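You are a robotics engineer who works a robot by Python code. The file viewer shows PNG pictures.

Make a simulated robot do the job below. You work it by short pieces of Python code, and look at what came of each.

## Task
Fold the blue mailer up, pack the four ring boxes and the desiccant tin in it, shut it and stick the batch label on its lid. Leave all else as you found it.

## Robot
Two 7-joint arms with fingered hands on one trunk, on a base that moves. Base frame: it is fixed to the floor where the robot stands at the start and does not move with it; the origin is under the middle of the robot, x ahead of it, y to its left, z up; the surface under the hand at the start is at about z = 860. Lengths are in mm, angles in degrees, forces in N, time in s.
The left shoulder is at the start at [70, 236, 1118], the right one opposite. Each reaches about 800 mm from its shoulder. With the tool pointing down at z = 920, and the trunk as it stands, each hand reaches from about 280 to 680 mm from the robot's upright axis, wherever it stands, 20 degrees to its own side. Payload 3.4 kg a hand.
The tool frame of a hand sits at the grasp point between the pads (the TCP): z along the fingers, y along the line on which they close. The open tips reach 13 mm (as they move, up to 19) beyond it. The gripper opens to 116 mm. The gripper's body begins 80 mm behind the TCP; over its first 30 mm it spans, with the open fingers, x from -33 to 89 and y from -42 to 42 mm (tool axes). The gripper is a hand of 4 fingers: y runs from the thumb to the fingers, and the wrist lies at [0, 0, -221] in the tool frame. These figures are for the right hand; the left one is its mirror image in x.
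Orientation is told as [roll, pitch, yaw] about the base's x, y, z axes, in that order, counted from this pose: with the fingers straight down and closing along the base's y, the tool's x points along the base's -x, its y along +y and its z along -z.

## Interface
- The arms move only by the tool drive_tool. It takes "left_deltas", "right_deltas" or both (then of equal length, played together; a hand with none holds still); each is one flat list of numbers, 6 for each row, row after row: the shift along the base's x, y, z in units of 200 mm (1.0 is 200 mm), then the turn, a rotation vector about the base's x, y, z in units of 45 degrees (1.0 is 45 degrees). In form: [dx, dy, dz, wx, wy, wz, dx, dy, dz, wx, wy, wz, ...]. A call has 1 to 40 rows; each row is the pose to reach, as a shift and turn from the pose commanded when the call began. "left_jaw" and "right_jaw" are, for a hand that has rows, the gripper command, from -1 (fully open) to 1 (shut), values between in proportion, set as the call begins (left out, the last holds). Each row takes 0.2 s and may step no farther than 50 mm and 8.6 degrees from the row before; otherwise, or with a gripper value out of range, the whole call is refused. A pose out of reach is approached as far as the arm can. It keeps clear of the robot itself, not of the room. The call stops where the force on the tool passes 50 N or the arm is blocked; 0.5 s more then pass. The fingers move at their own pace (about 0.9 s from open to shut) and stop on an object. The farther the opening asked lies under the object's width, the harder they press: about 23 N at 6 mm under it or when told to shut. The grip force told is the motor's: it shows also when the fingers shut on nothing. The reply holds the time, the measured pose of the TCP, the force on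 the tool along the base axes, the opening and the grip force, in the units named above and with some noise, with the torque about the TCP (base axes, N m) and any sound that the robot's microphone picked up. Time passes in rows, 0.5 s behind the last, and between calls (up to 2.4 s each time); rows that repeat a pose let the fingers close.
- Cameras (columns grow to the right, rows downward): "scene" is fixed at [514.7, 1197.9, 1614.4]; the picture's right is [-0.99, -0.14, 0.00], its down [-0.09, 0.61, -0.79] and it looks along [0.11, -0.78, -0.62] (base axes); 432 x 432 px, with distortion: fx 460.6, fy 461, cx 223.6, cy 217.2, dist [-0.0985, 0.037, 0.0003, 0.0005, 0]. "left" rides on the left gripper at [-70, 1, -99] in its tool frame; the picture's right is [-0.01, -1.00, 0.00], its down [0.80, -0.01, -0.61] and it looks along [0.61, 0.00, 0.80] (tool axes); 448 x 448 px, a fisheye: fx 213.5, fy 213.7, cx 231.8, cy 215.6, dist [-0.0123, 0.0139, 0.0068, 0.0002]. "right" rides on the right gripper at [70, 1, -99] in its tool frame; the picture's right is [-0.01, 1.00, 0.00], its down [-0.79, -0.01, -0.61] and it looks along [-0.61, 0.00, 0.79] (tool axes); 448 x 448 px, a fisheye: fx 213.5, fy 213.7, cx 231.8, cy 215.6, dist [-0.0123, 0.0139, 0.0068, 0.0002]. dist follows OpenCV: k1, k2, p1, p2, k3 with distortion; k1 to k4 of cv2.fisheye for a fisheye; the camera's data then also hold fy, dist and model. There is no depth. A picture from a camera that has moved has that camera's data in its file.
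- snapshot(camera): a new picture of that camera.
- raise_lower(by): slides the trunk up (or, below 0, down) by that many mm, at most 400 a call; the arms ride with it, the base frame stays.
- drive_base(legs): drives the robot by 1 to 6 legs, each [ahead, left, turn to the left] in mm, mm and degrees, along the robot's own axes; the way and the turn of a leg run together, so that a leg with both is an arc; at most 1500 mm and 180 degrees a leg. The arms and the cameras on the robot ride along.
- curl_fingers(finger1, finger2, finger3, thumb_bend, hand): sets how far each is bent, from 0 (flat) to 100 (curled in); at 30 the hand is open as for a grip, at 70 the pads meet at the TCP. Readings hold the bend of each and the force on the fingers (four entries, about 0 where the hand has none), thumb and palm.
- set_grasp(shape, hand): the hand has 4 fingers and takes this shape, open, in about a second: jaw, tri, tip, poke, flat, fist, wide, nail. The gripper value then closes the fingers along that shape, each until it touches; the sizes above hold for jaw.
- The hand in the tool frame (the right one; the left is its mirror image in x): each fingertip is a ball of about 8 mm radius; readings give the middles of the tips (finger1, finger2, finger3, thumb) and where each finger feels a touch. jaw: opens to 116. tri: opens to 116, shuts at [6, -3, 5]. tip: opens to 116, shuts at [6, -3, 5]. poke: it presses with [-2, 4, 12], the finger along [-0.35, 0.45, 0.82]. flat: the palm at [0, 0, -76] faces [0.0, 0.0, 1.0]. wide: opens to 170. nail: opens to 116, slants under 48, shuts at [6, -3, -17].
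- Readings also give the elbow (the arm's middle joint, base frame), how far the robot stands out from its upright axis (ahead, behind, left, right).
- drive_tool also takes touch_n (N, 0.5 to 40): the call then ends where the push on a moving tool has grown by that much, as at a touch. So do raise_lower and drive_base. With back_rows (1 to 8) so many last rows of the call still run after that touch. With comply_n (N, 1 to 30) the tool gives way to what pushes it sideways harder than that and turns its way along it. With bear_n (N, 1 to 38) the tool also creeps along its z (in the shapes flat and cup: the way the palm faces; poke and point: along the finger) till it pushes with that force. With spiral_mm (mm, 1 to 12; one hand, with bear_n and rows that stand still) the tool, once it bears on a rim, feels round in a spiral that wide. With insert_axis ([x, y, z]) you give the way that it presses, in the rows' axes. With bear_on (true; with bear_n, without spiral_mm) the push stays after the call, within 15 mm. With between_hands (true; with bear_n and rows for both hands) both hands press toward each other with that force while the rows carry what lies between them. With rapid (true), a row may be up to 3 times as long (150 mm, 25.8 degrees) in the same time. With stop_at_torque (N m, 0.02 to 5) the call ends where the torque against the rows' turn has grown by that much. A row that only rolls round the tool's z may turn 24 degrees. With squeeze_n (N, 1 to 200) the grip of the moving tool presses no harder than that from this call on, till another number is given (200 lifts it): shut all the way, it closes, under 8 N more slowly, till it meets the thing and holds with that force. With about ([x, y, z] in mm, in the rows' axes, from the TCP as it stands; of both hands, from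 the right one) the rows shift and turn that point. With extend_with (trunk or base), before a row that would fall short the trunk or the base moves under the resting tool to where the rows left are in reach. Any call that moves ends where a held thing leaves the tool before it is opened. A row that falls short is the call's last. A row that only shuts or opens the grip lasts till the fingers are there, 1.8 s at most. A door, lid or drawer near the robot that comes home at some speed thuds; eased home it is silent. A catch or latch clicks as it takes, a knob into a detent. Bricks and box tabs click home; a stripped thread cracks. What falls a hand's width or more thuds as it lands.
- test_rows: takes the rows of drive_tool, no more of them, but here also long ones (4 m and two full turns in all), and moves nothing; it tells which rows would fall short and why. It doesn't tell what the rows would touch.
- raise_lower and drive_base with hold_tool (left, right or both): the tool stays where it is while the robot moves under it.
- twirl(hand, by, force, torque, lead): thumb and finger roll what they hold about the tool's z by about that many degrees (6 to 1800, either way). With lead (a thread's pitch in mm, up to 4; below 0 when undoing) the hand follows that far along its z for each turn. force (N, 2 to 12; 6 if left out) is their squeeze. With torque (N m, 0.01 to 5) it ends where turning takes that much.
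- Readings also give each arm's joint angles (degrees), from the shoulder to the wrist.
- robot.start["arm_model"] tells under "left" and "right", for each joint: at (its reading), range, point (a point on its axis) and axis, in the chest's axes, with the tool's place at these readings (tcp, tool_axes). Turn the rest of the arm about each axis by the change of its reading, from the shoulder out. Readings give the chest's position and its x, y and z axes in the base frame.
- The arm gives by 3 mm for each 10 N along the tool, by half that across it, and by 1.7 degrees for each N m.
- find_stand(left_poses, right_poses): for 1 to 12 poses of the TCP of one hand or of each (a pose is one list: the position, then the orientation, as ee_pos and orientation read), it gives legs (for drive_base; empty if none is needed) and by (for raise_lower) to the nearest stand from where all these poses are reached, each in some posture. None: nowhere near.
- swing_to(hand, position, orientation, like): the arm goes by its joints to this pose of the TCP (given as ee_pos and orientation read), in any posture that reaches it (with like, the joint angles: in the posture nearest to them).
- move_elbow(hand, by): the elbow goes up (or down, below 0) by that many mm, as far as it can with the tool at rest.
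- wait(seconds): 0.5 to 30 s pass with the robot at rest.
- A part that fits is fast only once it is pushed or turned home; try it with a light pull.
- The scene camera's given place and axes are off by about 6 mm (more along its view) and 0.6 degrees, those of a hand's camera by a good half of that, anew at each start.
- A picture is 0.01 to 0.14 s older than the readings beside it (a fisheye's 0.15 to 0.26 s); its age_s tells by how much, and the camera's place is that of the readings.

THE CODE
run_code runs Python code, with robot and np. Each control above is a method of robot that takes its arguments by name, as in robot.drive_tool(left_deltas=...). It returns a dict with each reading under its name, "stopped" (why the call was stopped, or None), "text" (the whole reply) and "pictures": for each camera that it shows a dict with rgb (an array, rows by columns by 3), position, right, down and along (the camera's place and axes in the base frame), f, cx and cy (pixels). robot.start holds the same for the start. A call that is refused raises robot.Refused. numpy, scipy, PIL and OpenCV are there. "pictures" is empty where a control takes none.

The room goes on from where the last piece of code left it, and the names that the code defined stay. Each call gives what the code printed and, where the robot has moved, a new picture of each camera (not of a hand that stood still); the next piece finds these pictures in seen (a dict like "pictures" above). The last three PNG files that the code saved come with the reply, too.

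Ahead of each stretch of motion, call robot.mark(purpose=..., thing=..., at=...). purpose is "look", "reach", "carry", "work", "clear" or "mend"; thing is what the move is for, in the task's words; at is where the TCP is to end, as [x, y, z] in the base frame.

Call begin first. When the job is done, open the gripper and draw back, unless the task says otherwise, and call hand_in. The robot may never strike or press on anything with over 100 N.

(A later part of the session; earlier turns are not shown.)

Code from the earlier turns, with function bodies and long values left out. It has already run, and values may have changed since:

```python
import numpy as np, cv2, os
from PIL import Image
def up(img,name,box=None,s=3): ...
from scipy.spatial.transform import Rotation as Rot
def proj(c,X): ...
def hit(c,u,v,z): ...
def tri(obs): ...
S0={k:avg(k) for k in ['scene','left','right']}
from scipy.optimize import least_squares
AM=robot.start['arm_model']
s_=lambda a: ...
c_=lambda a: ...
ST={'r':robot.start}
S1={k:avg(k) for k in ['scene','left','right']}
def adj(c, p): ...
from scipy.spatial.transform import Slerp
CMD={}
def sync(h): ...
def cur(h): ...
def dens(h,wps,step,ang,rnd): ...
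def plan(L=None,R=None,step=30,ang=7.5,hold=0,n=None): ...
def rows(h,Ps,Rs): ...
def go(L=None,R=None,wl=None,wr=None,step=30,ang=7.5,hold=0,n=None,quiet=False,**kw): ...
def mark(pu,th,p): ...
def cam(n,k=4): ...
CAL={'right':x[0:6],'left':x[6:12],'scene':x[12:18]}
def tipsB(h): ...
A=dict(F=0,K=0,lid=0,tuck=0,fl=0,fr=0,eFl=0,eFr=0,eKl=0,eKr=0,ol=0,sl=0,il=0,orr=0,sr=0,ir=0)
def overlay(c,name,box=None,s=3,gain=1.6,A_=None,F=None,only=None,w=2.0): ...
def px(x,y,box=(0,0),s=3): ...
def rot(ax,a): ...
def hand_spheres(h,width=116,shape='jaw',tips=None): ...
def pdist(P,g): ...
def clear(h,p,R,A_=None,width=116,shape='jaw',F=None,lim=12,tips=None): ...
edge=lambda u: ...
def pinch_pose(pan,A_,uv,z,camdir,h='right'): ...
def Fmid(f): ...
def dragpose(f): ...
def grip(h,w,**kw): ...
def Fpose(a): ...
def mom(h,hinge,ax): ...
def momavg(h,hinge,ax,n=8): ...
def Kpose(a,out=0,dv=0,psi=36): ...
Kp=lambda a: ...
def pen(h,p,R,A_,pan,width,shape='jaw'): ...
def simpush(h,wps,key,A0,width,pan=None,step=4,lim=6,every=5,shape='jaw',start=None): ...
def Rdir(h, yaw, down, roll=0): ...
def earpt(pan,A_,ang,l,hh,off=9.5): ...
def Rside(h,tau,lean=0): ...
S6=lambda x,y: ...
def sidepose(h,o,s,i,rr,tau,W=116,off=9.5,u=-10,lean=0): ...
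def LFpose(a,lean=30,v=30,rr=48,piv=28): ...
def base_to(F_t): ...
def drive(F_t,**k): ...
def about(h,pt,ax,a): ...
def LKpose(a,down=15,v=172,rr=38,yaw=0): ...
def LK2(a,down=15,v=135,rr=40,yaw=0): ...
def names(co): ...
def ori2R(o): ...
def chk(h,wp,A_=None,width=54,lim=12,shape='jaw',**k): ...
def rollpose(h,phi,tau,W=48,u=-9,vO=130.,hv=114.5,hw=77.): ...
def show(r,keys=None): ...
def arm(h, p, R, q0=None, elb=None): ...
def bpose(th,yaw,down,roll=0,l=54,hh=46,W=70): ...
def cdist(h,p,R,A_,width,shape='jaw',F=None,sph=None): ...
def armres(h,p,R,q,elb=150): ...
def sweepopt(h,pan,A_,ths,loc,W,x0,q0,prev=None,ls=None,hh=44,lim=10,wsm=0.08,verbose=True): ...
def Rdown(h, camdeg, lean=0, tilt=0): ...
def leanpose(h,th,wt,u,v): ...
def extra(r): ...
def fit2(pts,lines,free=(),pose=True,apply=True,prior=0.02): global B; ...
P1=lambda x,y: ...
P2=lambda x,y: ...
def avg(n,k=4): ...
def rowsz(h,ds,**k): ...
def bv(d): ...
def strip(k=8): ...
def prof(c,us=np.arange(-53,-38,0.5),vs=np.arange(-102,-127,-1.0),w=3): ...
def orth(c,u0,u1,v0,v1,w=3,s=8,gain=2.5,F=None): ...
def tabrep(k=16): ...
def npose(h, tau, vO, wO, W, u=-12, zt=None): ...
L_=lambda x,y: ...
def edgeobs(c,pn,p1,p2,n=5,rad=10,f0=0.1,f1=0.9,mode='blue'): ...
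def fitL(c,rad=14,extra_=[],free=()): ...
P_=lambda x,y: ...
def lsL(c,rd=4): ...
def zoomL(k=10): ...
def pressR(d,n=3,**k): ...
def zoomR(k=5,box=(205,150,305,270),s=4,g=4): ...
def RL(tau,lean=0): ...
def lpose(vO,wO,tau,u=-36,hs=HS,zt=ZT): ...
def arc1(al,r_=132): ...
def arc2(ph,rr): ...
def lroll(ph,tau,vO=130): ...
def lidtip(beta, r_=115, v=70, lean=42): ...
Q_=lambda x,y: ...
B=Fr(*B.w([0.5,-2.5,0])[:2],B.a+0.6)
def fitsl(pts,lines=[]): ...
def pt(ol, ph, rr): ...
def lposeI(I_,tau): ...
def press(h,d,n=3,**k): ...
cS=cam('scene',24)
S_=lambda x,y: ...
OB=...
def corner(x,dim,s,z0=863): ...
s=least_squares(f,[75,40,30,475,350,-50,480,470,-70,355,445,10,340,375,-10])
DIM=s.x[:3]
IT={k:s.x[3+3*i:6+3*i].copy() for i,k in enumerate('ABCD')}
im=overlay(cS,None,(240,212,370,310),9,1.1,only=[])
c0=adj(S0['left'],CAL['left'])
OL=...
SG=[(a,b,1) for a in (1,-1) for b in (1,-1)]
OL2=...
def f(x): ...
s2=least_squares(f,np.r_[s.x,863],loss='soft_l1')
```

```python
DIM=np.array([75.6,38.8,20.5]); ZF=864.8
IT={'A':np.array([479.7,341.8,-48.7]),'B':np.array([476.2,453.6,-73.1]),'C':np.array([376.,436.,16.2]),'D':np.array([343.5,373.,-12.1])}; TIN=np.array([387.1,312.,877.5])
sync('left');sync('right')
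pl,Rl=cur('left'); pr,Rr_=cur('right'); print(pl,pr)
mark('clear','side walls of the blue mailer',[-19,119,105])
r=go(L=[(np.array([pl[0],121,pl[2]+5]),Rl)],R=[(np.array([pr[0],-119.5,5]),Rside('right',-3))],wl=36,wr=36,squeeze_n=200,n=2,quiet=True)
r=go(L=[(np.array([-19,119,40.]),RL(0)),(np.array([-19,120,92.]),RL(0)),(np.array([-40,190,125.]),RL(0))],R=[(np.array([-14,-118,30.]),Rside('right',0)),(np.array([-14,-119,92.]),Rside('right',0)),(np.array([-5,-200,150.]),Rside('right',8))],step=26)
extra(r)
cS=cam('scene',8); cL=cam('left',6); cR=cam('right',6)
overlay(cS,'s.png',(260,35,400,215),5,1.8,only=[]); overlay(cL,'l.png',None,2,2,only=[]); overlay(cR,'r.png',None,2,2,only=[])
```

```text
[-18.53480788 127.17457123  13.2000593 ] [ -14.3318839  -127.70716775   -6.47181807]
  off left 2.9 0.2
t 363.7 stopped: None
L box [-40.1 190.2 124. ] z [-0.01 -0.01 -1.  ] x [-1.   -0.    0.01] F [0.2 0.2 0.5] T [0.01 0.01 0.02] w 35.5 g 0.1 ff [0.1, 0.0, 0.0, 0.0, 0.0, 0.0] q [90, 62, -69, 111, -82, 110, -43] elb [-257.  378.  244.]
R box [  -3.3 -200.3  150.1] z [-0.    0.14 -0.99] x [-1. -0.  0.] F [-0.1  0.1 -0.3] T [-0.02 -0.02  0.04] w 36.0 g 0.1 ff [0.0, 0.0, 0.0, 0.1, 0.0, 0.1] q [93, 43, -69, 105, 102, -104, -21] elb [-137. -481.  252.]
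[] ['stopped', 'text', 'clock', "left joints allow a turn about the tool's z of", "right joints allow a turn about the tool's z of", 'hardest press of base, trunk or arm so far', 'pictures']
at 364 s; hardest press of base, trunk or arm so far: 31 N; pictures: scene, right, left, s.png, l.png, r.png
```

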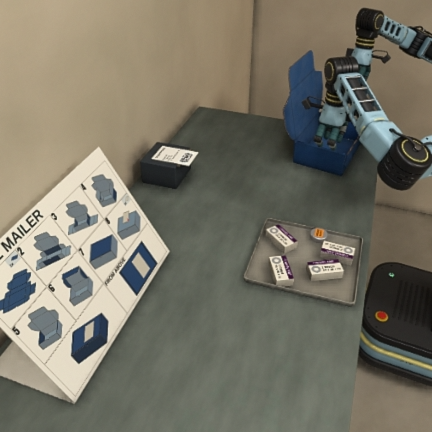

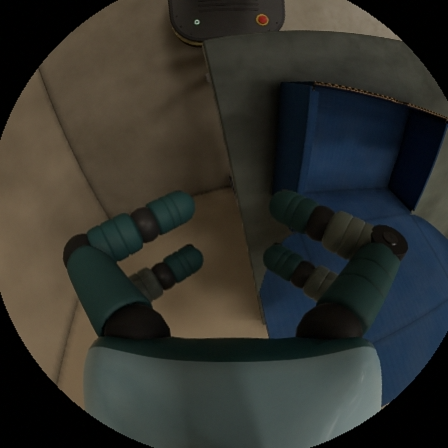

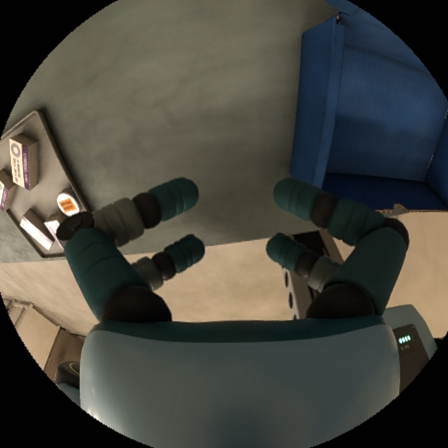

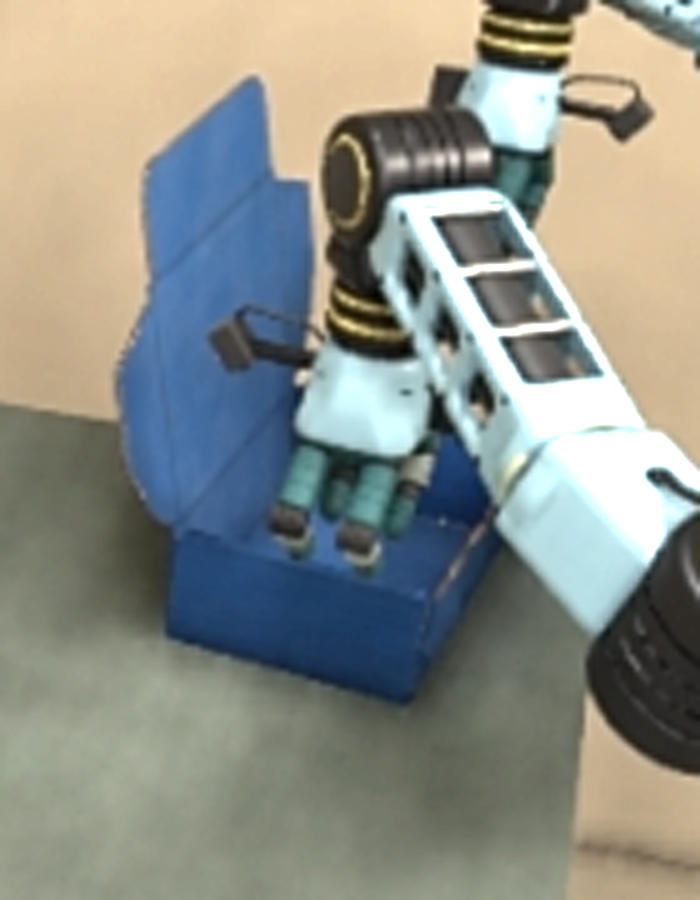

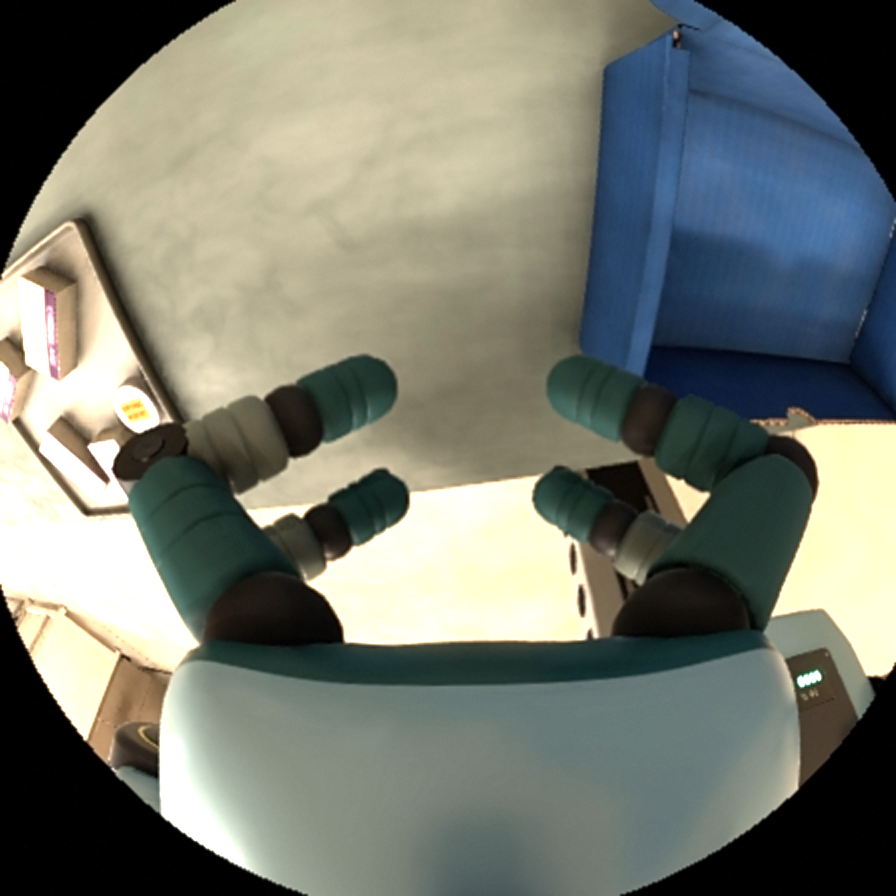

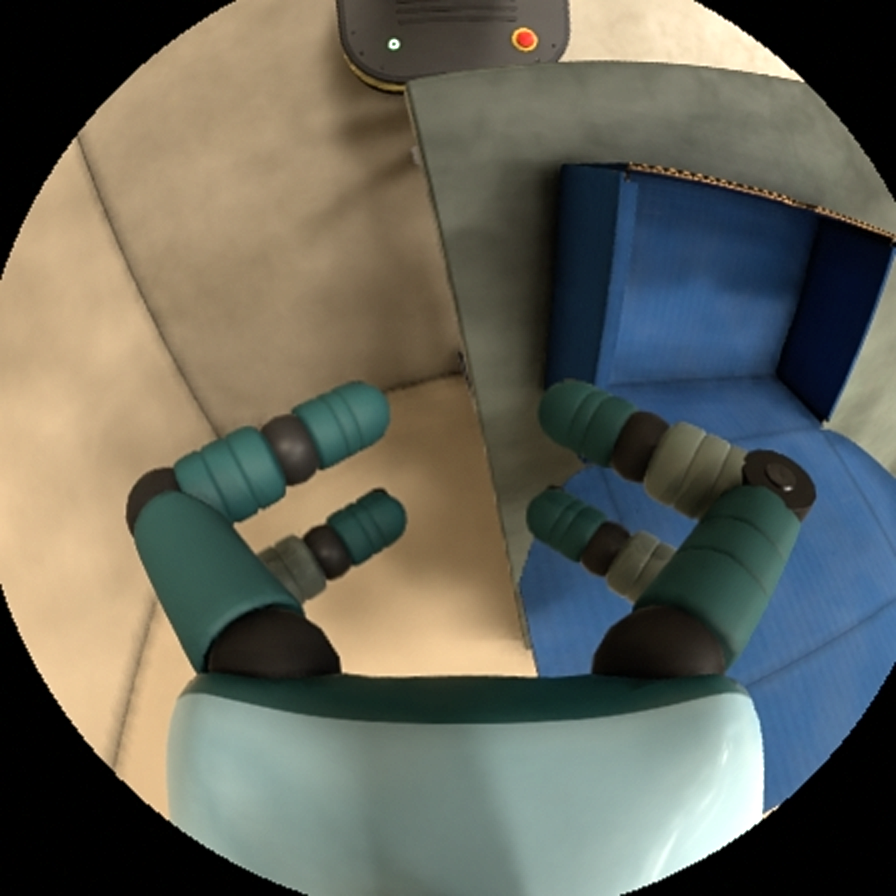

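```python
H_=lambda x,y: px(x,y,(0,0),2)
pts=[(cL,'ol',(78,121,0),H_(604,69)),(cL,'ol',(-78,121,0),H_(580,345)),(cL,'base',(-75.5,-113,3),H_(851,361)),(cL,'ol',(78,194,0),H_(667,36)),(cL,'il',(74.5,200.5,0),H_(690,52)),
(cR,'orr',(-78,-121,0),H_(561,165)),(cR,'F',(-150.5,-117.5,0),H_(629,164)),(cR,'base',(75.5,113,3),H_(778,376)),(cR,'il',(74.5,200.5,0),H_(824,423)),(cR,'ir',(-74.5,-200.5,0),H_(637,182)),
(cS,'ol',(78,121,0),px(165,636,(260,35),5)),(cS,'ol',(-78,121,0),px(408,704,(260,35),5)),(cS,'tuck',(368,-95,1.5),px(255,76,(260,35),5)),(cS,'tuck',(368,95,1.5),px(147,168,(260,35),5)),(cS,'fr',(294,-110,1.5),px(272,180,(260,35),5))]
lines=[(cL,'K',(150.5,-100,3),(150.5,100,3),[H_(720,32),H_(780,70)])]
fit2(pts,[],free=('F','lid')); print(B.o,B.a)
def ipose(k,z,off=8):
    x=IT[k]; return B.b([x[0]-off*c_(x[2]),x[1]-off*s_(x[2]),z]),Rdown('left',x[2]-B.a)
q=None
for k in 'DCAB':
    p,R=ipose(k,882); q,e,el=arm('left',p,R,q); print(k,p.round(),q.round(),round(e,1),el.round())
for p in ([-7,-42,20],[-7,17,41]):
    q,e,el=arm('left',np.array(p),Rdown('left',0),q); print(p,q.round(),round(e,1),el.round(),clear('left',np.array(p),Rdown('left',0),A,50))
for yaw in (80,-100):
    q,e,el=arm('left',B.b([387,320,879]),Rdown('left',yaw-B.a)); print('tin',yaw,q.round(),round(e,1),el.round())
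    q,e,el=arm('left',np.array([0,72,17]),Rdown('left',90 if yaw>0 else -90),q); print(q.round(),round(e,1),el.round(),clear('left',np.array([0,72,17]),Rdown('left',90 if yaw>0 else -90),A,50))
overlay(cR,'r.png',None,2,2,w=1.5)
```

```text
fit [2.9 1.6 0.1] {'F': 85.5, 'lid': -6.0} res [-0.4 -0.1 -0.2 -0.7 -2.8 -0.1  1.   0.7  1.5  0.5  0.6  1.3  0.2  0.  -2.  -0.7  0.2 -2.4  0.7  2.8 -0.1  0.9 -0.4  0.8  0.2 -0.1 -0.2  0.1  0.1  0.7]
[ 340.43577939 -127.24344377  860.        ] -20.177702580074392
D [-178.  469.   22.] [ 38. 116. -53. 105. -73.  73. -92.] 0.0 [-461.  391.  324.]
C [-167.  536.   22.] [ 20. 114. -43.  87. -65.  72. -77.] 0.0 [-425.  396.  328.]
A [-38. 492.  22.] [  90.   78.  -89.   71.  -90.   92. -130.] 0.0 [-330.  406.  235.]
B [-78. 598.  22.] [  96.   78.  -97.   50.  -90.   89. -172.] 11.1 [-327.  405.  240.]
[-7, -42, 20] [ 102.   21. -103.   95.  -79.   81.  -21.] 0.0 [-143.  228.  284.] [('base', 'tip0', 4.0), ('lid', 'cam', 9.2), ('eFr', 'prox3', 8.7), ('eKr', 'prox2', 8.7), ('orr', 'prox2', 11.7), ('sr', 'prox2', 11.0), ('ir', 'prox2', 5.2), ('table', 'tip0', 7.0)]
[-7, 17, 41] [ 106.   32. -104.  101.  -77.   83.  -27.] 0.0 [-167.  275.  295.] []
tin 80 [ 16. 106. -27. 101. -76.  77.  10.] 0.1 [-407.  405.  303.]
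[-61. 145.  55. 103. -69.  69.  54.] 0.1 [-191.  288.  336.] [('base', 'tip0', 1.0), ('sl', 'prox1', 11.0), ('il', 'prox1', 9.5), ('table', 'tip0', 4.0)]
tin -100 [  39.   99.  -43.  101.  -84.   85. -169.] 0.0 [-413.  412.  266.]
[ 101.   41. -102.  103.  -83.   83. -123.] 0.0 [-187.  311.  271.] [('base', 'tip0', 1.0), ('sl', 'prox0', 11.0), ('il', 'prox0', 9.5), ('table', 'tip0', 4.0)]
at 364 s; hardest press of base, trunk or arm so far: 31 N; pictures: r.png
```

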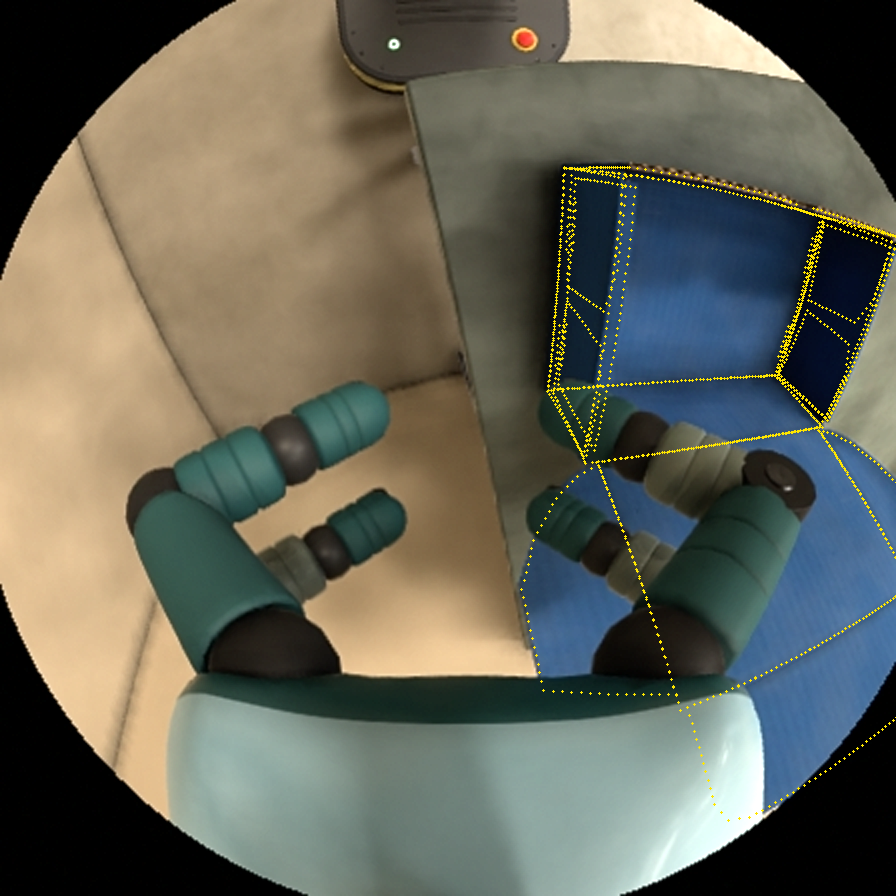

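```python
r=robot.set_grasp(shape='jaw',hand='left'); ST['r']=r
p,R=ipose('D',882)
mark('reach','ring box',p)
r=go(L=[(p+[15,-45,85],R),(p+[0,0,48],R)],wl=53,step=40)
print(r['left_fingertips'])
def itemov(c,keys,name='l.png',box=(130,90,340,300),s=4):
    im=overlay(c,None,box,s,1.1,only=[])
    for k in keys:
        if k=='T': X=np.array([TIN+[21*c_(a_),21*s_(a_),0] for a_ in range(0,360,12)])
        else:
            cs=[corner(IT[k],DIM,sg,ZF) for sg in ((1,1,1),(1,-1,1),(-1,-1,1),(-1,1,1))]; X=np.vstack([np.linspace(a_,b_,12) for a_,b_ in zip(cs,cs[1:]+cs[:1])])
        for uv in (proj(c,X)-box[:2]+.5)*s: cv2.circle(im,(int(uv[0]),int(uv[1])),2,(255,0,0),-1)
    Image.fromarray(im).save(name)
cL=cam('left',3); itemov(cL,'ABCDT',box=(100,40,400,320),s=3.5)
```

```text
t 367.3 stopped: None
L box [-177.   471.2   68.8] z [ 0. -0. -1.] x [-0.99 -0.14 -0.  ] F [ 0.6  0.4 -0.3] T [-0.    0.01 -0.02] w 52.5 g 0.0 ff [0.1, 0.0, 0.0, 0.0, 0.0, 0.0] q [81, 109, -73, 104, -85, 98, -89] elb [-474.  402.  247.]
R box [  -6.9 -201.4  150.1] z [ 0.    0.14 -0.99] x [-1.  0.  0.] F [-0.6  0.3  0.7] T [-0.03  0.01  0.04] w 36.0 g 0.1 ff [0.0, 0.0, 0.1, 0.1, 0.0, 0.0] q [93, 42, -68, 105, 102, -104, -21] elb [-144. -479.  252.]
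[[-18.4, 34.5, 4.1], [18.8, 33.2, 4.5], [19.3, -34.1, 4.6], [-18.9, -34.5, 5.2]]
at 367 s; hardest press of base, trunk or arm so far: 31 N; pictures: scene, left, l.png
```

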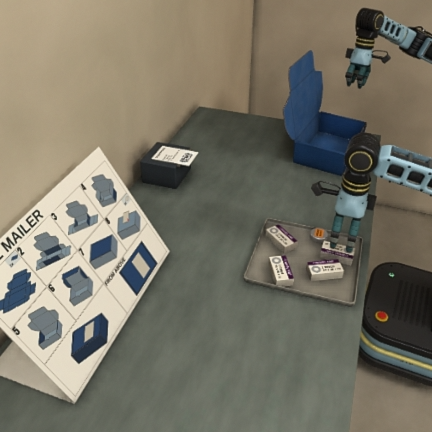

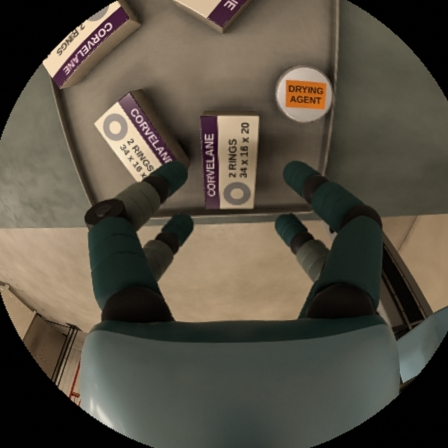

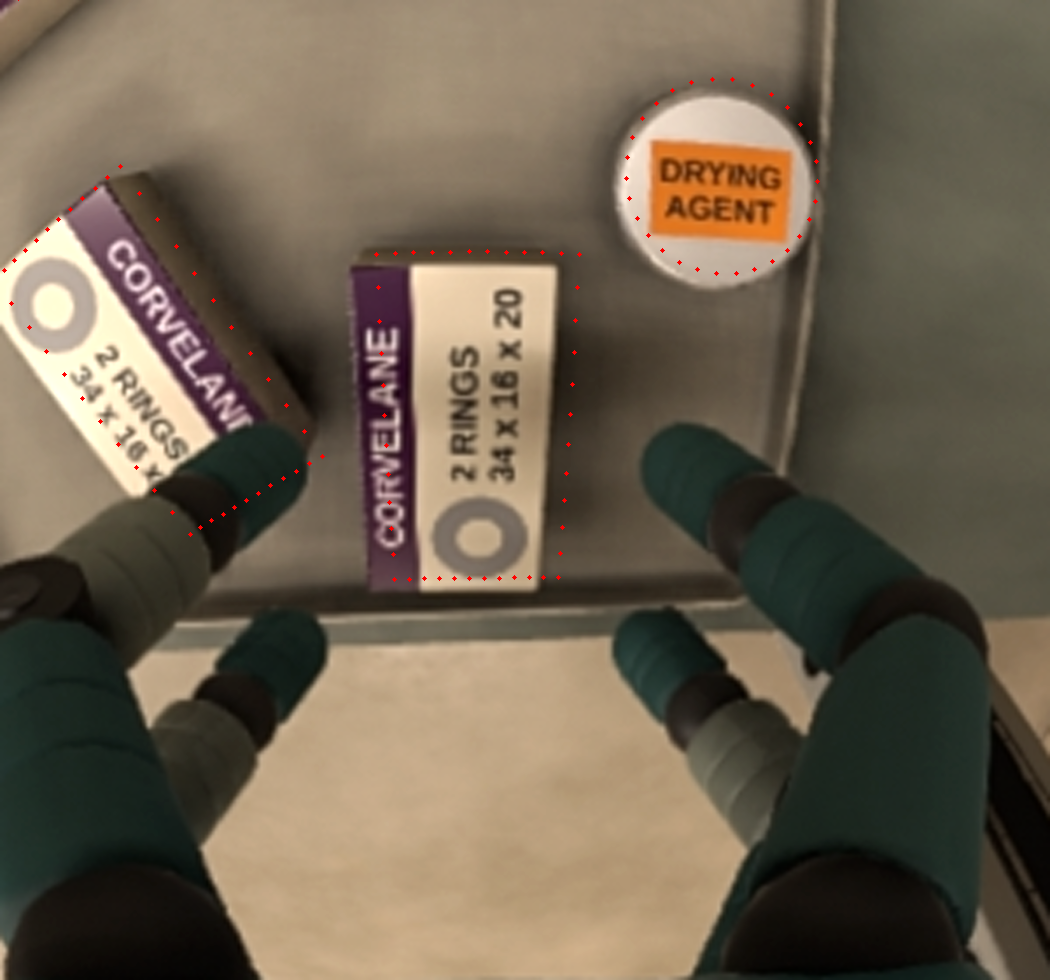

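```python
V_=lambda x,y: px(x,y,(100,40),3.5)
OH={'D':[V_(351,267),V_(557,266),V_(537,589),V_(370,589)],'C':[V_(106,183),(95.5,124)]}
OH2={k:[(min(SG,key=lambda sg:np.linalg.norm(proj(cL,corner(IT[k],DIM,sg,ZF))-uv)),uv) for uv in OH[k]] for k in OH}
cS24=cS0=adj(avg('scene',1),CAL['scene'])
def f(x):
    z0=x[15]; sh=np.r_[x[16:18],0]
    return np.concatenate([proj(cS24,corner(x[3+3*i:6+3*i],x[:3],s_1,z0)+sh)-S_(*uv) for i,k in enumerate('ABCD') for s_1,uv in OB[k]]+[0.3*(proj(c0,corner(x[3+3*i:6+3*i],x[:3],s_1,z0))-px(*uv,(0,0),2)) for i,k in enumerate('ABCD') for s_1,uv in OL2[k]]+[proj(cL,corner(x[3+3*i:6+3*i],x[:3],s_1,z0))-uv for i,k in enumerate('ABCD') for s_1,uv in OH2.get(k,[])]+[sh[:2]*0.15])
s3=least_squares(f,np.r_[s2.x,0,0],loss='soft_l1'); print(s3.x.round(1),s3.fun[-14:].round(1))
DIM=s3.x[:3]; ZF=s3.x[15]; IT={k:s3.x[3+3*i:6+3*i].copy() for i,k in enumerate('ABCD')}
for z in (876,879,882): print(z,hit(cL,*V_(714,189),z).round(1),(hit(cS24,*S_(711,196),z)-np.r_[s3.x[16:18],0]).round(1), np.linalg.norm(hit(cL,*V_(614,189),z)-hit(cL,*V_(815,189),z)).round(1))
itemov(cL,'ABCD',box=(30,0,400,260),s=3)
```

```text
[ 75.9  39.4  20.5 478.7 344.5 -48.6 475.1 457.2 -73.4 374.1 439.9  16.7 341.9 378.4 -12.6 864.4   1.   -4.8] [ 0.2 -0.4 -0.6 -0.1  0.5 -0.1 -0.2  0.1 -0.1 -0.5  0.7 -0.3  0.1 -0.7]
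876 [384.8 314.4 876. ] [385.1 315.  876. ] 44.5
879 [385.2 315.4 879. ] [385.6 318.6 879. ] 43.6
882 [385.5 316.4 882. ] [386.1 322.3 882. ] 42.8
at 367 s; hardest press of base, trunk or arm so far: 31 N; pictures: l.png
```

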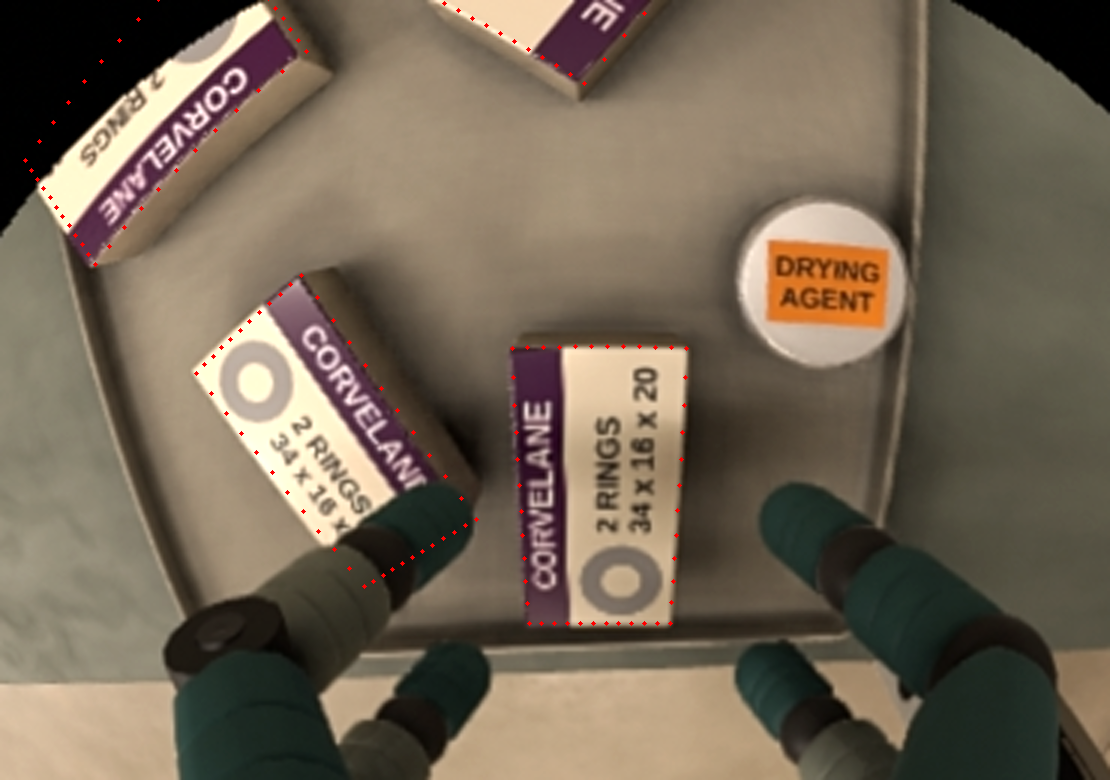

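```python
def pick(k,z=881,dy=0.,off=0,flip=False,W=50):
    x=IT[k].copy(); R=Rdown('left',x[2]-B.a+(180 if flip else 0)); p=B.b([x[0]-off*c_(x[2])-dy*s_(x[2]),x[1]-off*s_(x[2])+dy*c_(x[2]),z])
    mark('reach','ring box',p)
    r=go(L=[(p+[0,0,20],R),(p,R)],wl=W,step=14,quiet=True)
    if r['stopped'] or np.linalg.norm(r['left_contact_force'])>3: show(r); raise Exception('contact')
    r=grip('left',0,squeeze_n=12); show(r); print(tipsB('left')); return p,R
def carry(p,R,tgt,Rt,thing='ring box',step=38):
    tgt=np.array(tgt,float); mark('carry',thing,tgt); hi=108
    d=(tgt-p)[:2]; n=np.linalg.norm(d); d/=n; D_=np.r_[d,0]
    wp=[(p+[0,0,32],R),(np.r_[(p+D_*60)[:2],88],None),(np.r_[(p+D_*170)[:2],hi+4],None),(np.r_[(tgt-D_*110)[:2],hi+2],None),(np.r_[(tgt-D_*22)[:2],hi-4],Rt),(np.r_[tgt[:2],hi-32],Rt),(tgt+[0,0,10],Rt)]
    sl=Slerp([0,1],Rot.from_matrix([R,Rt])); L_=np.cumsum([0]+[np.linalg.norm(b_[0]-a_[0]) for a_,b_ in zip(wp[:4],wp[1:5])])
    wp=[(q_,R_ if R_ is not None else sl(L_[i]/L_[-1]).as_matrix()) for i,(q_,R_) in enumerate(wp)]
    return wp
p,R=pick('D',dy=-1.5)
wp=carry(p,R,[-5,-40,19.5],Rdown('left',0)); chk('left',wp,width=40,lim=8,step=38)
r=go(L=wp,step=38)
cL=cam('left',3); overlay(cL,'l.png',None,2,1.8,w=3,only=['base','il','ir','F','K'])
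```

```text
t 370.5 stopped: None
L box [-172.9  474.1   20.1] z [-0.   -0.01 -1.  ] x [-0.99 -0.13  0.01] F [ 0.3 -1.  -0.9] T [ 0.04 -0.01 -0.03] w 36.3 g 11.9 ff [10.5, 10.7, 10.3, 0.0, 10.9, 0.0] q [80, 108, -81, 104, -87, 90, -90] elb [-471.  403.  244.]
R box [  -6.4 -201.3  149.5] z [ 0.    0.14 -0.99] x [-1.  0.  0.] F [ 0.6 -0.1 -0.8] T [-0.02  0.   -0.02] w 36.0 g 0.1 ff [0.0, 0.0, 0.0, 0.0, 0.1, 0.0] q [93, 42, -68, 105, 102, -104, -21] elb [-141. -484.  251.]
  >> left_touch: [[-19.0, 20.3, 4.0], [19.5, 20.4, 4.1], [18.7, -19.8, 4.3], [-19.4, -19.3, 3.9]]
[[-157.5  501.    15.4]
 [-194.9  497.    16.1]
 [-188.9  446.5   16.5]
 [-150.5  452.    16.5]]
rows 17
  off left 2.6 0.3
t 375.4 stopped: None
L box [ -3.5 -41.8  29.5] z [-0. -0. -1.] x [-1.  0.  0.] F [-0.3  0.9 -2.4] T [0.05 0.02 0.  ] w 36.3 g 11.7 ff [10.8, 10.8, 10.4, 0.0, 11.1, 0.0] q [88, 22, -85, 96, -92, 94, -20] elb [-140.  233.  231.]
R box [  -6.9 -202.3  150.4] z [ 0.    0.14 -0.99] x [-1.  0.  0.] F [ 0.5 -0.9  0.5] T [-0.02  0.03  0.02] w 36.0 g 0.1 ff [0.0, 0.0, 0.0, 0.0, 0.1, 0.0] q [93, 43, -69, 106, 102, -103, -21] elb [-143. -484.  254.]
  >> left_touch: [[-19.4, 19.9, 4.8], [18.6, 20.2, 4.0], [19.0, -19.7, 3.2], [-19.0, -19.4, 4.6]]
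at 375 s; hardest press of base, trunk or arm so far: 31 N; pictures: scene, left, l.png
```

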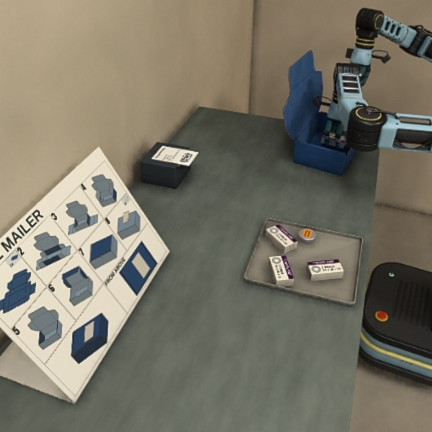

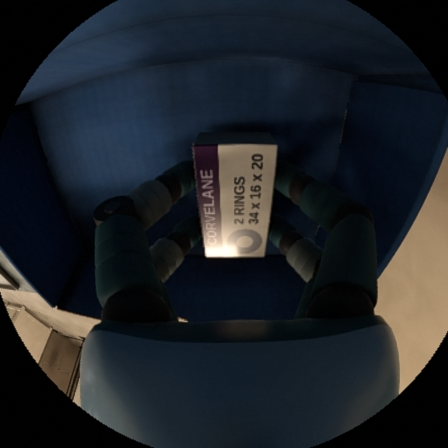

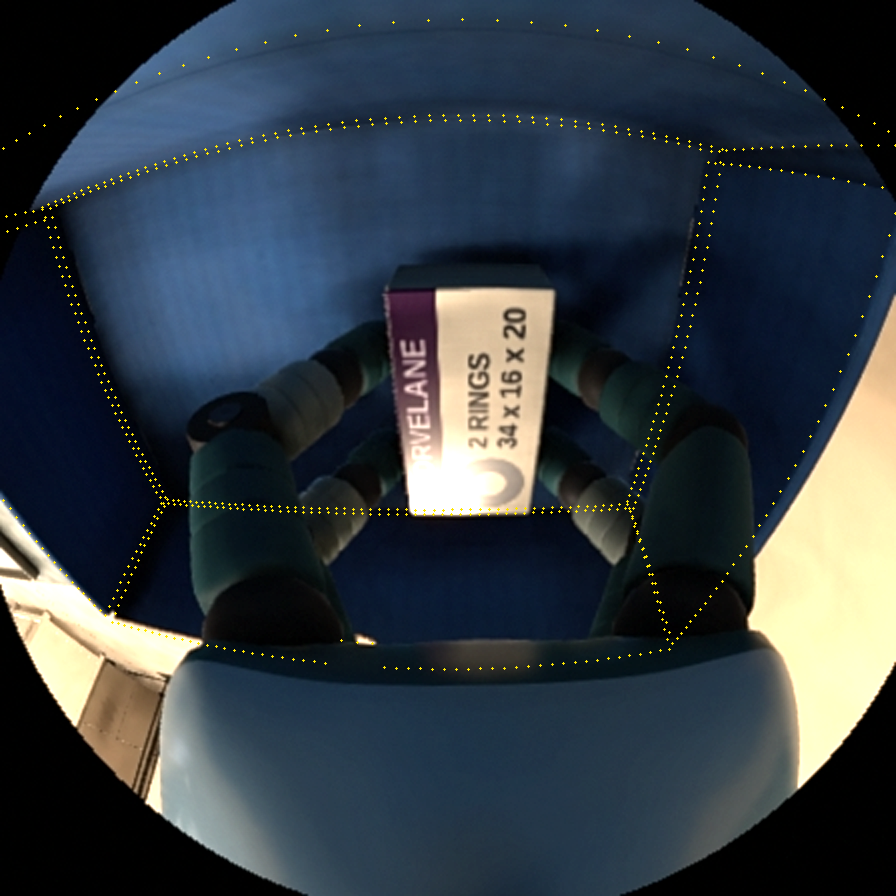

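```python
cS=cam('scene',16)
overlay(cS,'s.png',(240,212,370,310),9,1.1,only=[]); print(ST['r']['text'][-600:])
```

```text
.0, 0.1, 0.0]
right_fingertips: [[18.6, 24.3, -16.6], [-18.9, 26.2, -17.3], [-19.0, -25.1, -17.1], [19.7, -26.3, -17.1]]
right_joint angles: [93.0, 43.0, -69.3, 105.6, 101.6, -103.4, -20.9]
right_elbow: [39.7, -531.9, 1114.1]
left joints allow a turn about the tool's z of: [150.0, -190.0]
trunk travel left (down, up): [-600.0, 340.0]
robot x, y, heading: [-120.9, -63.6, -16.8]
stands out: [549.0, 263.0, 374.0, 475.0]
chest position: [-116.8, -66.9, 1095.3]
chest axes: [[0.9577, -0.2878, -0.0033], [0.2878, 0.9577, 0.0004], [0.0031, -0.0014, 1.0]]
hardest press of base, trunk or arm so far: 31 N
at 375 s; hardest press of base, trunk or arm so far: 31 N; pictures: s.png
```

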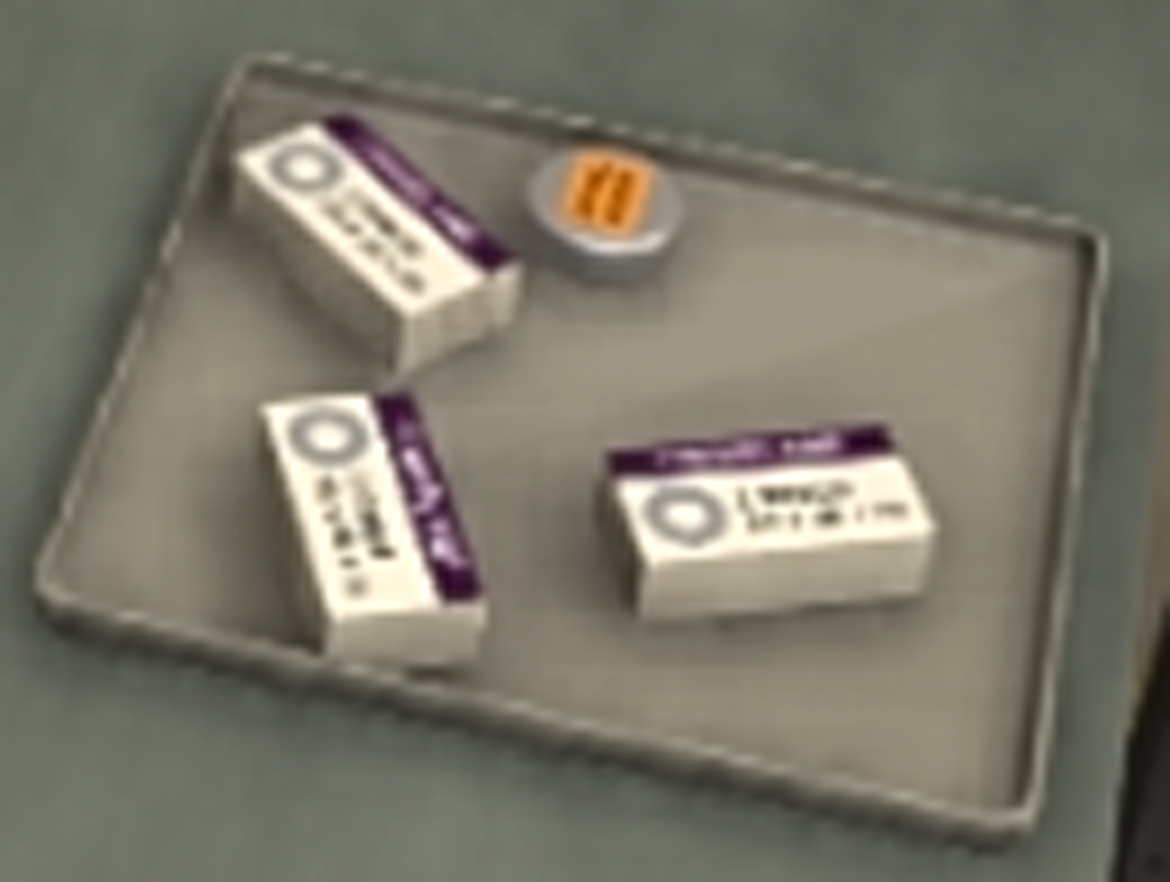

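```python
r=go(L=[(np.array([-4.5,-40.5,19.0]),Rdown('left',0))],n=3)
sv=CMD['left']; CMD['left']=(B.w(p),B.R@R); print(np.array([B.b(x) for x in plan(L=wp,step=38)['left'][0]]).round()); CMD['left']=sv
print(hit(cS,*S_(606,201),877)-np.r_[s3.x[16:18],0])
```

```text
t 376.4 stopped: None
L box [ -4.3 -40.5  20.1] z [ 0.01  0.   -1.  ] x [-1.    0.   -0.01] F [ 0.1  1.  -1. ] T [-0.01  0.06  0.  ] w 36.3 g 11.5 ff [10.6, 11.0, 10.7, 0.0, 11.1, 0.0] q [87, 23, -86, 96, -93, 94, -20] elb [-140.  237.  225.]
R box [  -7.  -202.4  150.4] z [ 0.    0.14 -0.99] x [-1.  0.  0.] F [-0.6  0.3  0. ] T [ 0.01 -0.03  0.04] w 36.0 g 0.0 ff [0.1, 0.0, 0.0, 0.0, 0.0, 0.1] q [93, 43, -69, 106, 102, -103, -21] elb [-143. -484.  254.]
  >> left_touch: [[-18.6, 20.0, 4.8], [19.5, 20.4, 4.1], [18.9, -20.7, 4.0], [-18.9, -20.0, 3.6]]
[[-171.  469.   56.]
 [-161.  438.   75.]
 [-150.  405.   91.]
 [-139.  370.   99.]
 [-127.  335.  107.]
 [-116.  299.  112.]
 [-104.  263.  112.]
 [ -92.  227.  111.]
 [ -81.  191.  111.]
 [ -69.  155.  111.]
 [ -57.  119.  110.]
 [ -45.   83.  110.]
 [ -33.   47.  109.]
 [ -22.   11.  106.]
 [ -11.  -23.   99.]
 [  -5.  -40.   67.]
 [  -5.  -40.   29.]]
[414.40495124 322.66919556 877.        ]
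at 376 s; hardest press of base, trunk or arm so far: 31 N; pictures: scene, left
```

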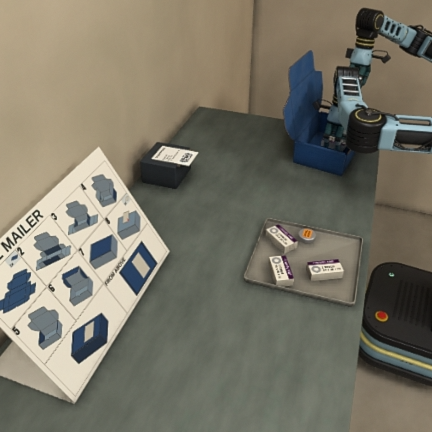

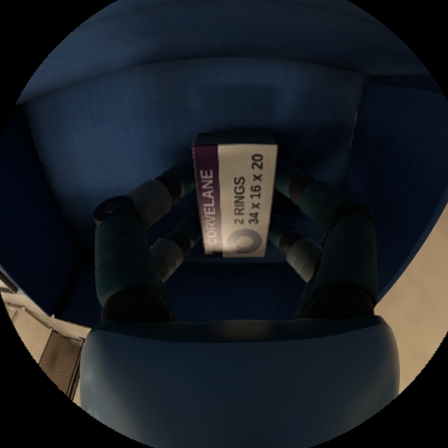

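```python
TIN=np.array([414.4,322.7,877.])
def leave(nxt,Rn,W=50):
    p,R=cur('left'); mark('clear','ring box',p+[0,0,75])
    r=grip('left',W); 
    r=go(L=[(np.r_[p[:2],92],R)],step=22,quiet=True)
    mark('reach','ring box',nxt)
    d=nxt-p; d[2]=0; d/=np.linalg.norm(d); sl=Slerp([0,1],Rot.from_matrix([R,Rn]))
    wp=[(np.r_[(p+d*30)[:2],112],sl(0.04).as_matrix()),(np.r_[(p+d*220)[:2],120],sl(0.4).as_matrix()),(np.r_[(nxt-d*70)[:2],100],sl(0.95).as_matrix()),(nxt+[0,0,50],Rn)]
    return go(L=wp,step=36)
p,R=ipose('C',881,0); r=leave(p,R)
cL=cam('left',3); itemov(cL,'ABCT',box=(100,40,400,320),s=3)
```

```text
off left 2.6 0.4
t 383.6 stopped: None
L box [-164.7  546.5   70.6] z [-0.01 -0.   -1.  ] x [-0.8  -0.6   0.01] F [ 0.1 -0.2 -0.4] T [-0.01 -0.01  0.03] w 50.3 g 0.1 ff [0.0, 0.0, 0.1, 0.1, 0.1, 0.0] q [87, 100, -76, 83, -91, 101, -74] elb [-434.  411.  235.]
R box [  -6.3 -201.5  149.1] z [ 0.    0.14 -0.99] x [-1.  0.  0.] F [ 0.2 -0.3 -0.9] T [-0.02 -0.03  0.05] w 36.0 g 0.1 ff [0.1, 0.0, 0.0, 0.0, 0.0, 0.1] q [94, 43, -69, 105, 102, -104, -21] elb [-144. -484.  255.]
at 384 s; hardest press of base, trunk or arm so far: 31 N; pictures: scene, left, l.png
```

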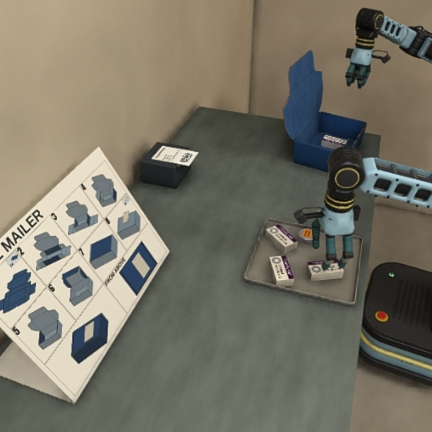

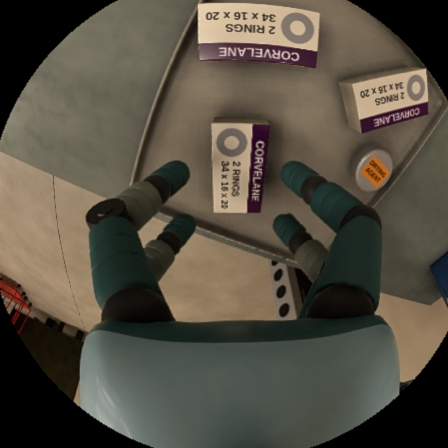

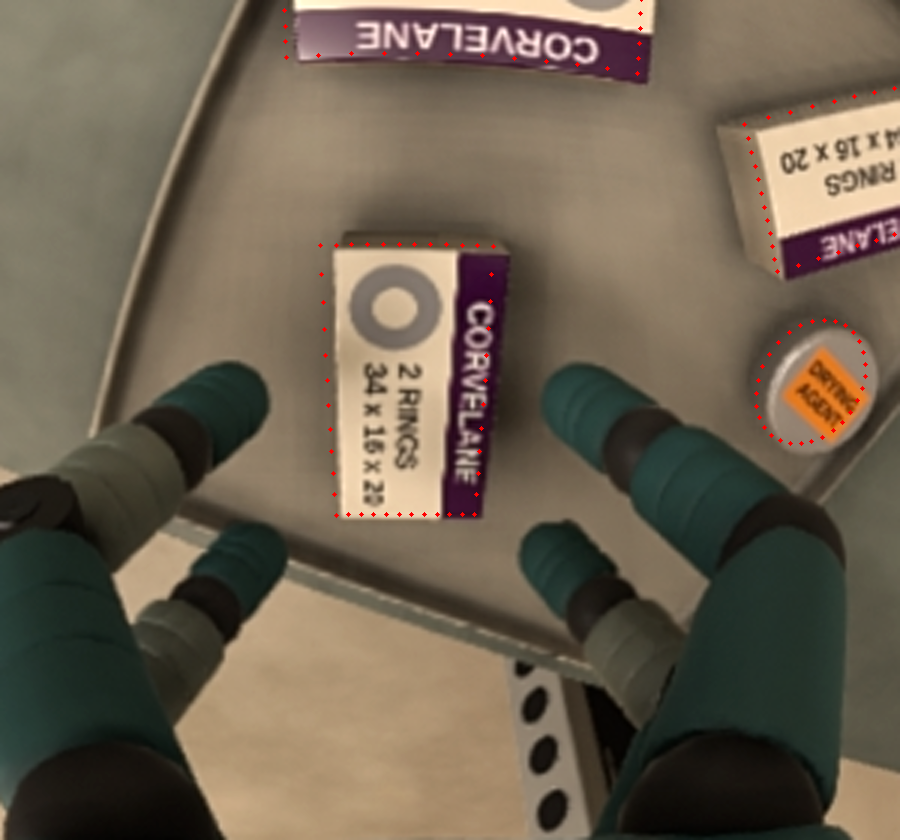

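```python
def deliver(tgt,Rt,thing='ring box',hi=116):
    p,R=cur('left'); tgt=np.array(tgt,float); mark('carry',thing,tgt)
    d=tgt-p; d[2]=0; d/=np.linalg.norm(d); sl=Slerp([0,1],Rot.from_matrix([R,Rt]))
    wp=[(p+[0,0,45],R),(np.r_[(p+d*25)[:2],92],sl(0.03).as_matrix()),(np.r_[(p+d*120)[:2],hi],sl(0.25).as_matrix()),(np.r_[(tgt-d*110)[:2],hi],sl(0.9).as_matrix()),(np.r_[(tgt-d*20)[:2],hi-8],Rt),(np.r_[tgt[:2],hi-35],Rt),(tgt+[0,0,8],Rt),(tgt,Rt)]
    # one call, eased at both ends
    P,Rr,s=dens('left',wp,34,7.5,0); T_=s[-1]; v=[0.3,0.5,0.7,0.85]; v2=[0.85,0.7,0.55,0.4,0.25,0.12]; n=int(np.ceil(T_-sum(v)-sum(v2))); vv=np.r_[v,np.ones(n),v2]; t=np.cumsum(vv)*T_/vv.sum(); t[-1]=T_
    Ps=np.stack([np.interp(t,s,P[:,k]) for k in range(3)],1); Rs=Slerp(s,Rr)(np.minimum(t,T_)).as_matrix()
    r=robot.drive_tool(left_deltas=rows('left',Ps,Rs)); ST['r']=r; sync('left'); show(r); return r
p,R=pick('C',dy=-2.5,off=1.5)
r=deliver([-4.5,-40.5,39.8],Rdown('left',0))
cL=cam('left',3); overlay(cL,'l.png',None,2,1.8,only=[])
```

```text
t 386.5 stopped: None
L box [-163.7  540.9   21.2] z [ 0.  0. -1.] x [-0.8 -0.6  0. ] F [-0.5  0.3  0.4] T [-0.02  0.05  0.02] w 36.1 g 12.3 ff [10.4, 9.9, 10.0, 0.0, 9.8, 0.1] q [89, 102, -87, 86, -90, 92, -72] elb [-444.  412.  237.]
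R box [  -6.2 -201.2  149.1] z [ 0.    0.14 -0.99] x [-1.  0.  0.] F [ 0.4 -0.8  0.6] T [0.02 0.01 0.  ] w 36.0 g 0.0 ff [0.0, 0.0, 0.0, 0.0, 0.0, 0.0] q [93, 43, -69, 105, 102, -104, -21] elb [-142. -485.  256.]
  >> left_touch: [[-17.3, 19.9, 3.2], [19.3, 21.2, 4.0], [17.7, -19.2, 4.0], [-18.9, -20.7, 4.2]]
[[-163.8  573.4   17.1]
 [-194.7  549.8   17.5]
 [-164.   509.5   16.9]
 [-133.9  533.    16.5]]
t 392.1 stopped: None
L box [ -4.2 -44.2  43.1] z [ 0. -0. -1.] x [-1. -0. -0.] F [0.4 0.3 3.5] T [0.05 0.04 0.  ] w 36.0 g 11.8 ff [10.7, 10.5, 10.8, 0.0, 10.4, 0.1] q [91, 22, -85, 95, -89, 94, -20] elb [-138.  232.  238.]
R box [  -8.1 -202.2  151.6] z [ 0.    0.14 -0.99] x [-1.  0. -0.] F [-0.4  0.3 -0.2] T [ 0.   -0.01  0.  ] w 36.0 g 0.1 ff [0.1, 0.0, 0.0, 0.0, 0.1, 0.0] q [93, 43, -69, 106, 102, -104, -21] elb [-143. -483.  258.]
  >> left_touch: [[-19.0, 20.1, 4.3], [19.1, 21.0, 3.7], [18.2, -18.5, 3.9], [-18.8, -19.8, 4.3]]
at 392 s; hardest press of base, trunk or arm so far: 31 N; pictures: scene, left, l.png
```

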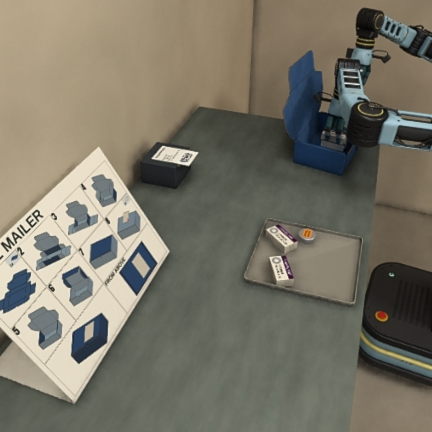

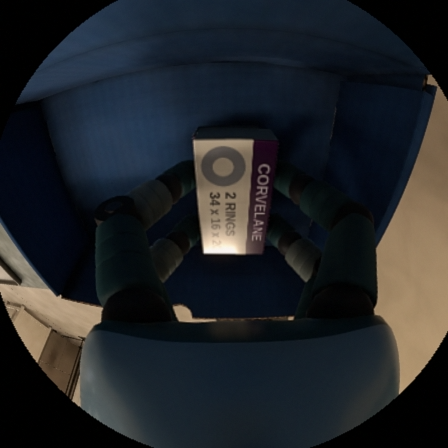

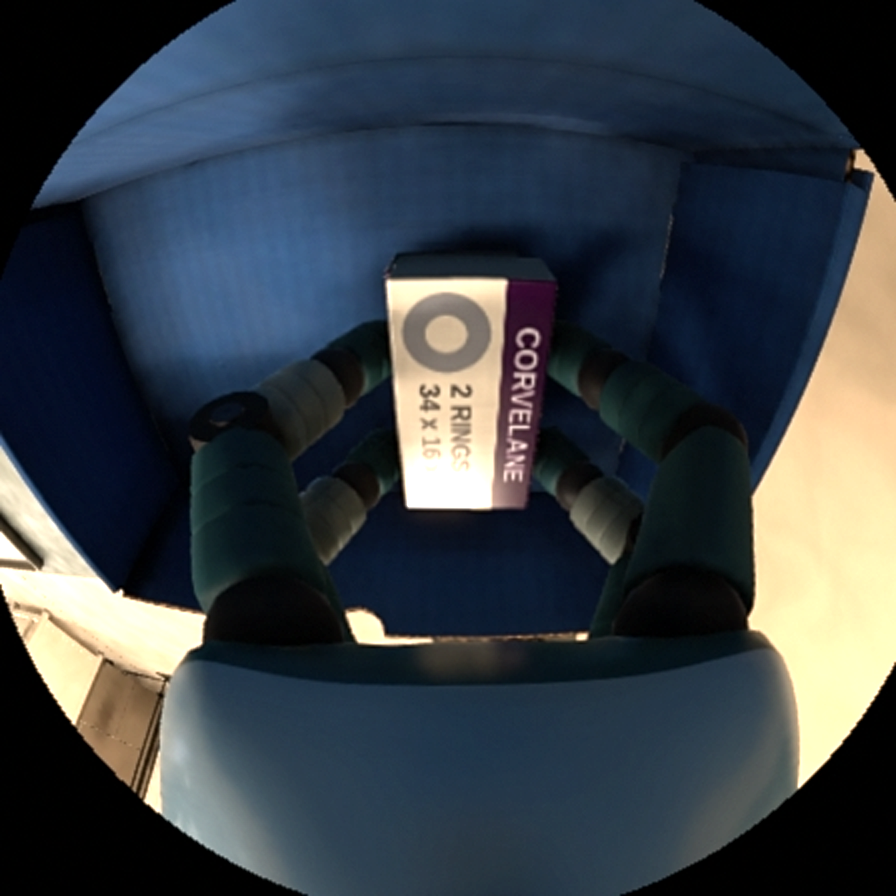

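```python
p,R=ipose('A',881,-3); r=leave(p,R)
cL=cam('left',3); itemov(cL,'ABT',box=(100,40,400,320),s=3)
```

```text
off left 4.1 0.2
  off left 2.9 0.5
t 399.9 stopped: None
L box [-31.8 491.1  72.2] z [ 0.01  0.   -1.  ] x [-0.88  0.47 -0.  ] F [-1.1 -0.1 -1. ] T [-0.02  0.02 -0.02] w 50.0 g 0.0 ff [0.0, 0.1, 0.0, 0.0, 0.0, 0.1] q [88, 76, -76, 70, -95, 100, -129] elb [-324.  407.  240.]
R box [  -8.9 -201.4  150.4] z [ 0.    0.14 -0.99] x [-1.  0. -0.] F [-0.2 -0.2 -0.5] T [0.   0.02 0.02] w 36.0 g 0.0 ff [0.1, 0.1, 0.0, 0.0, 0.0, 0.0] q [93, 43, -69, 106, 102, -103, -21] elb [-141. -484.  258.]
at 400 s; hardest press of base, trunk or arm so far: 31 N; pictures: scene, left, l.png
```

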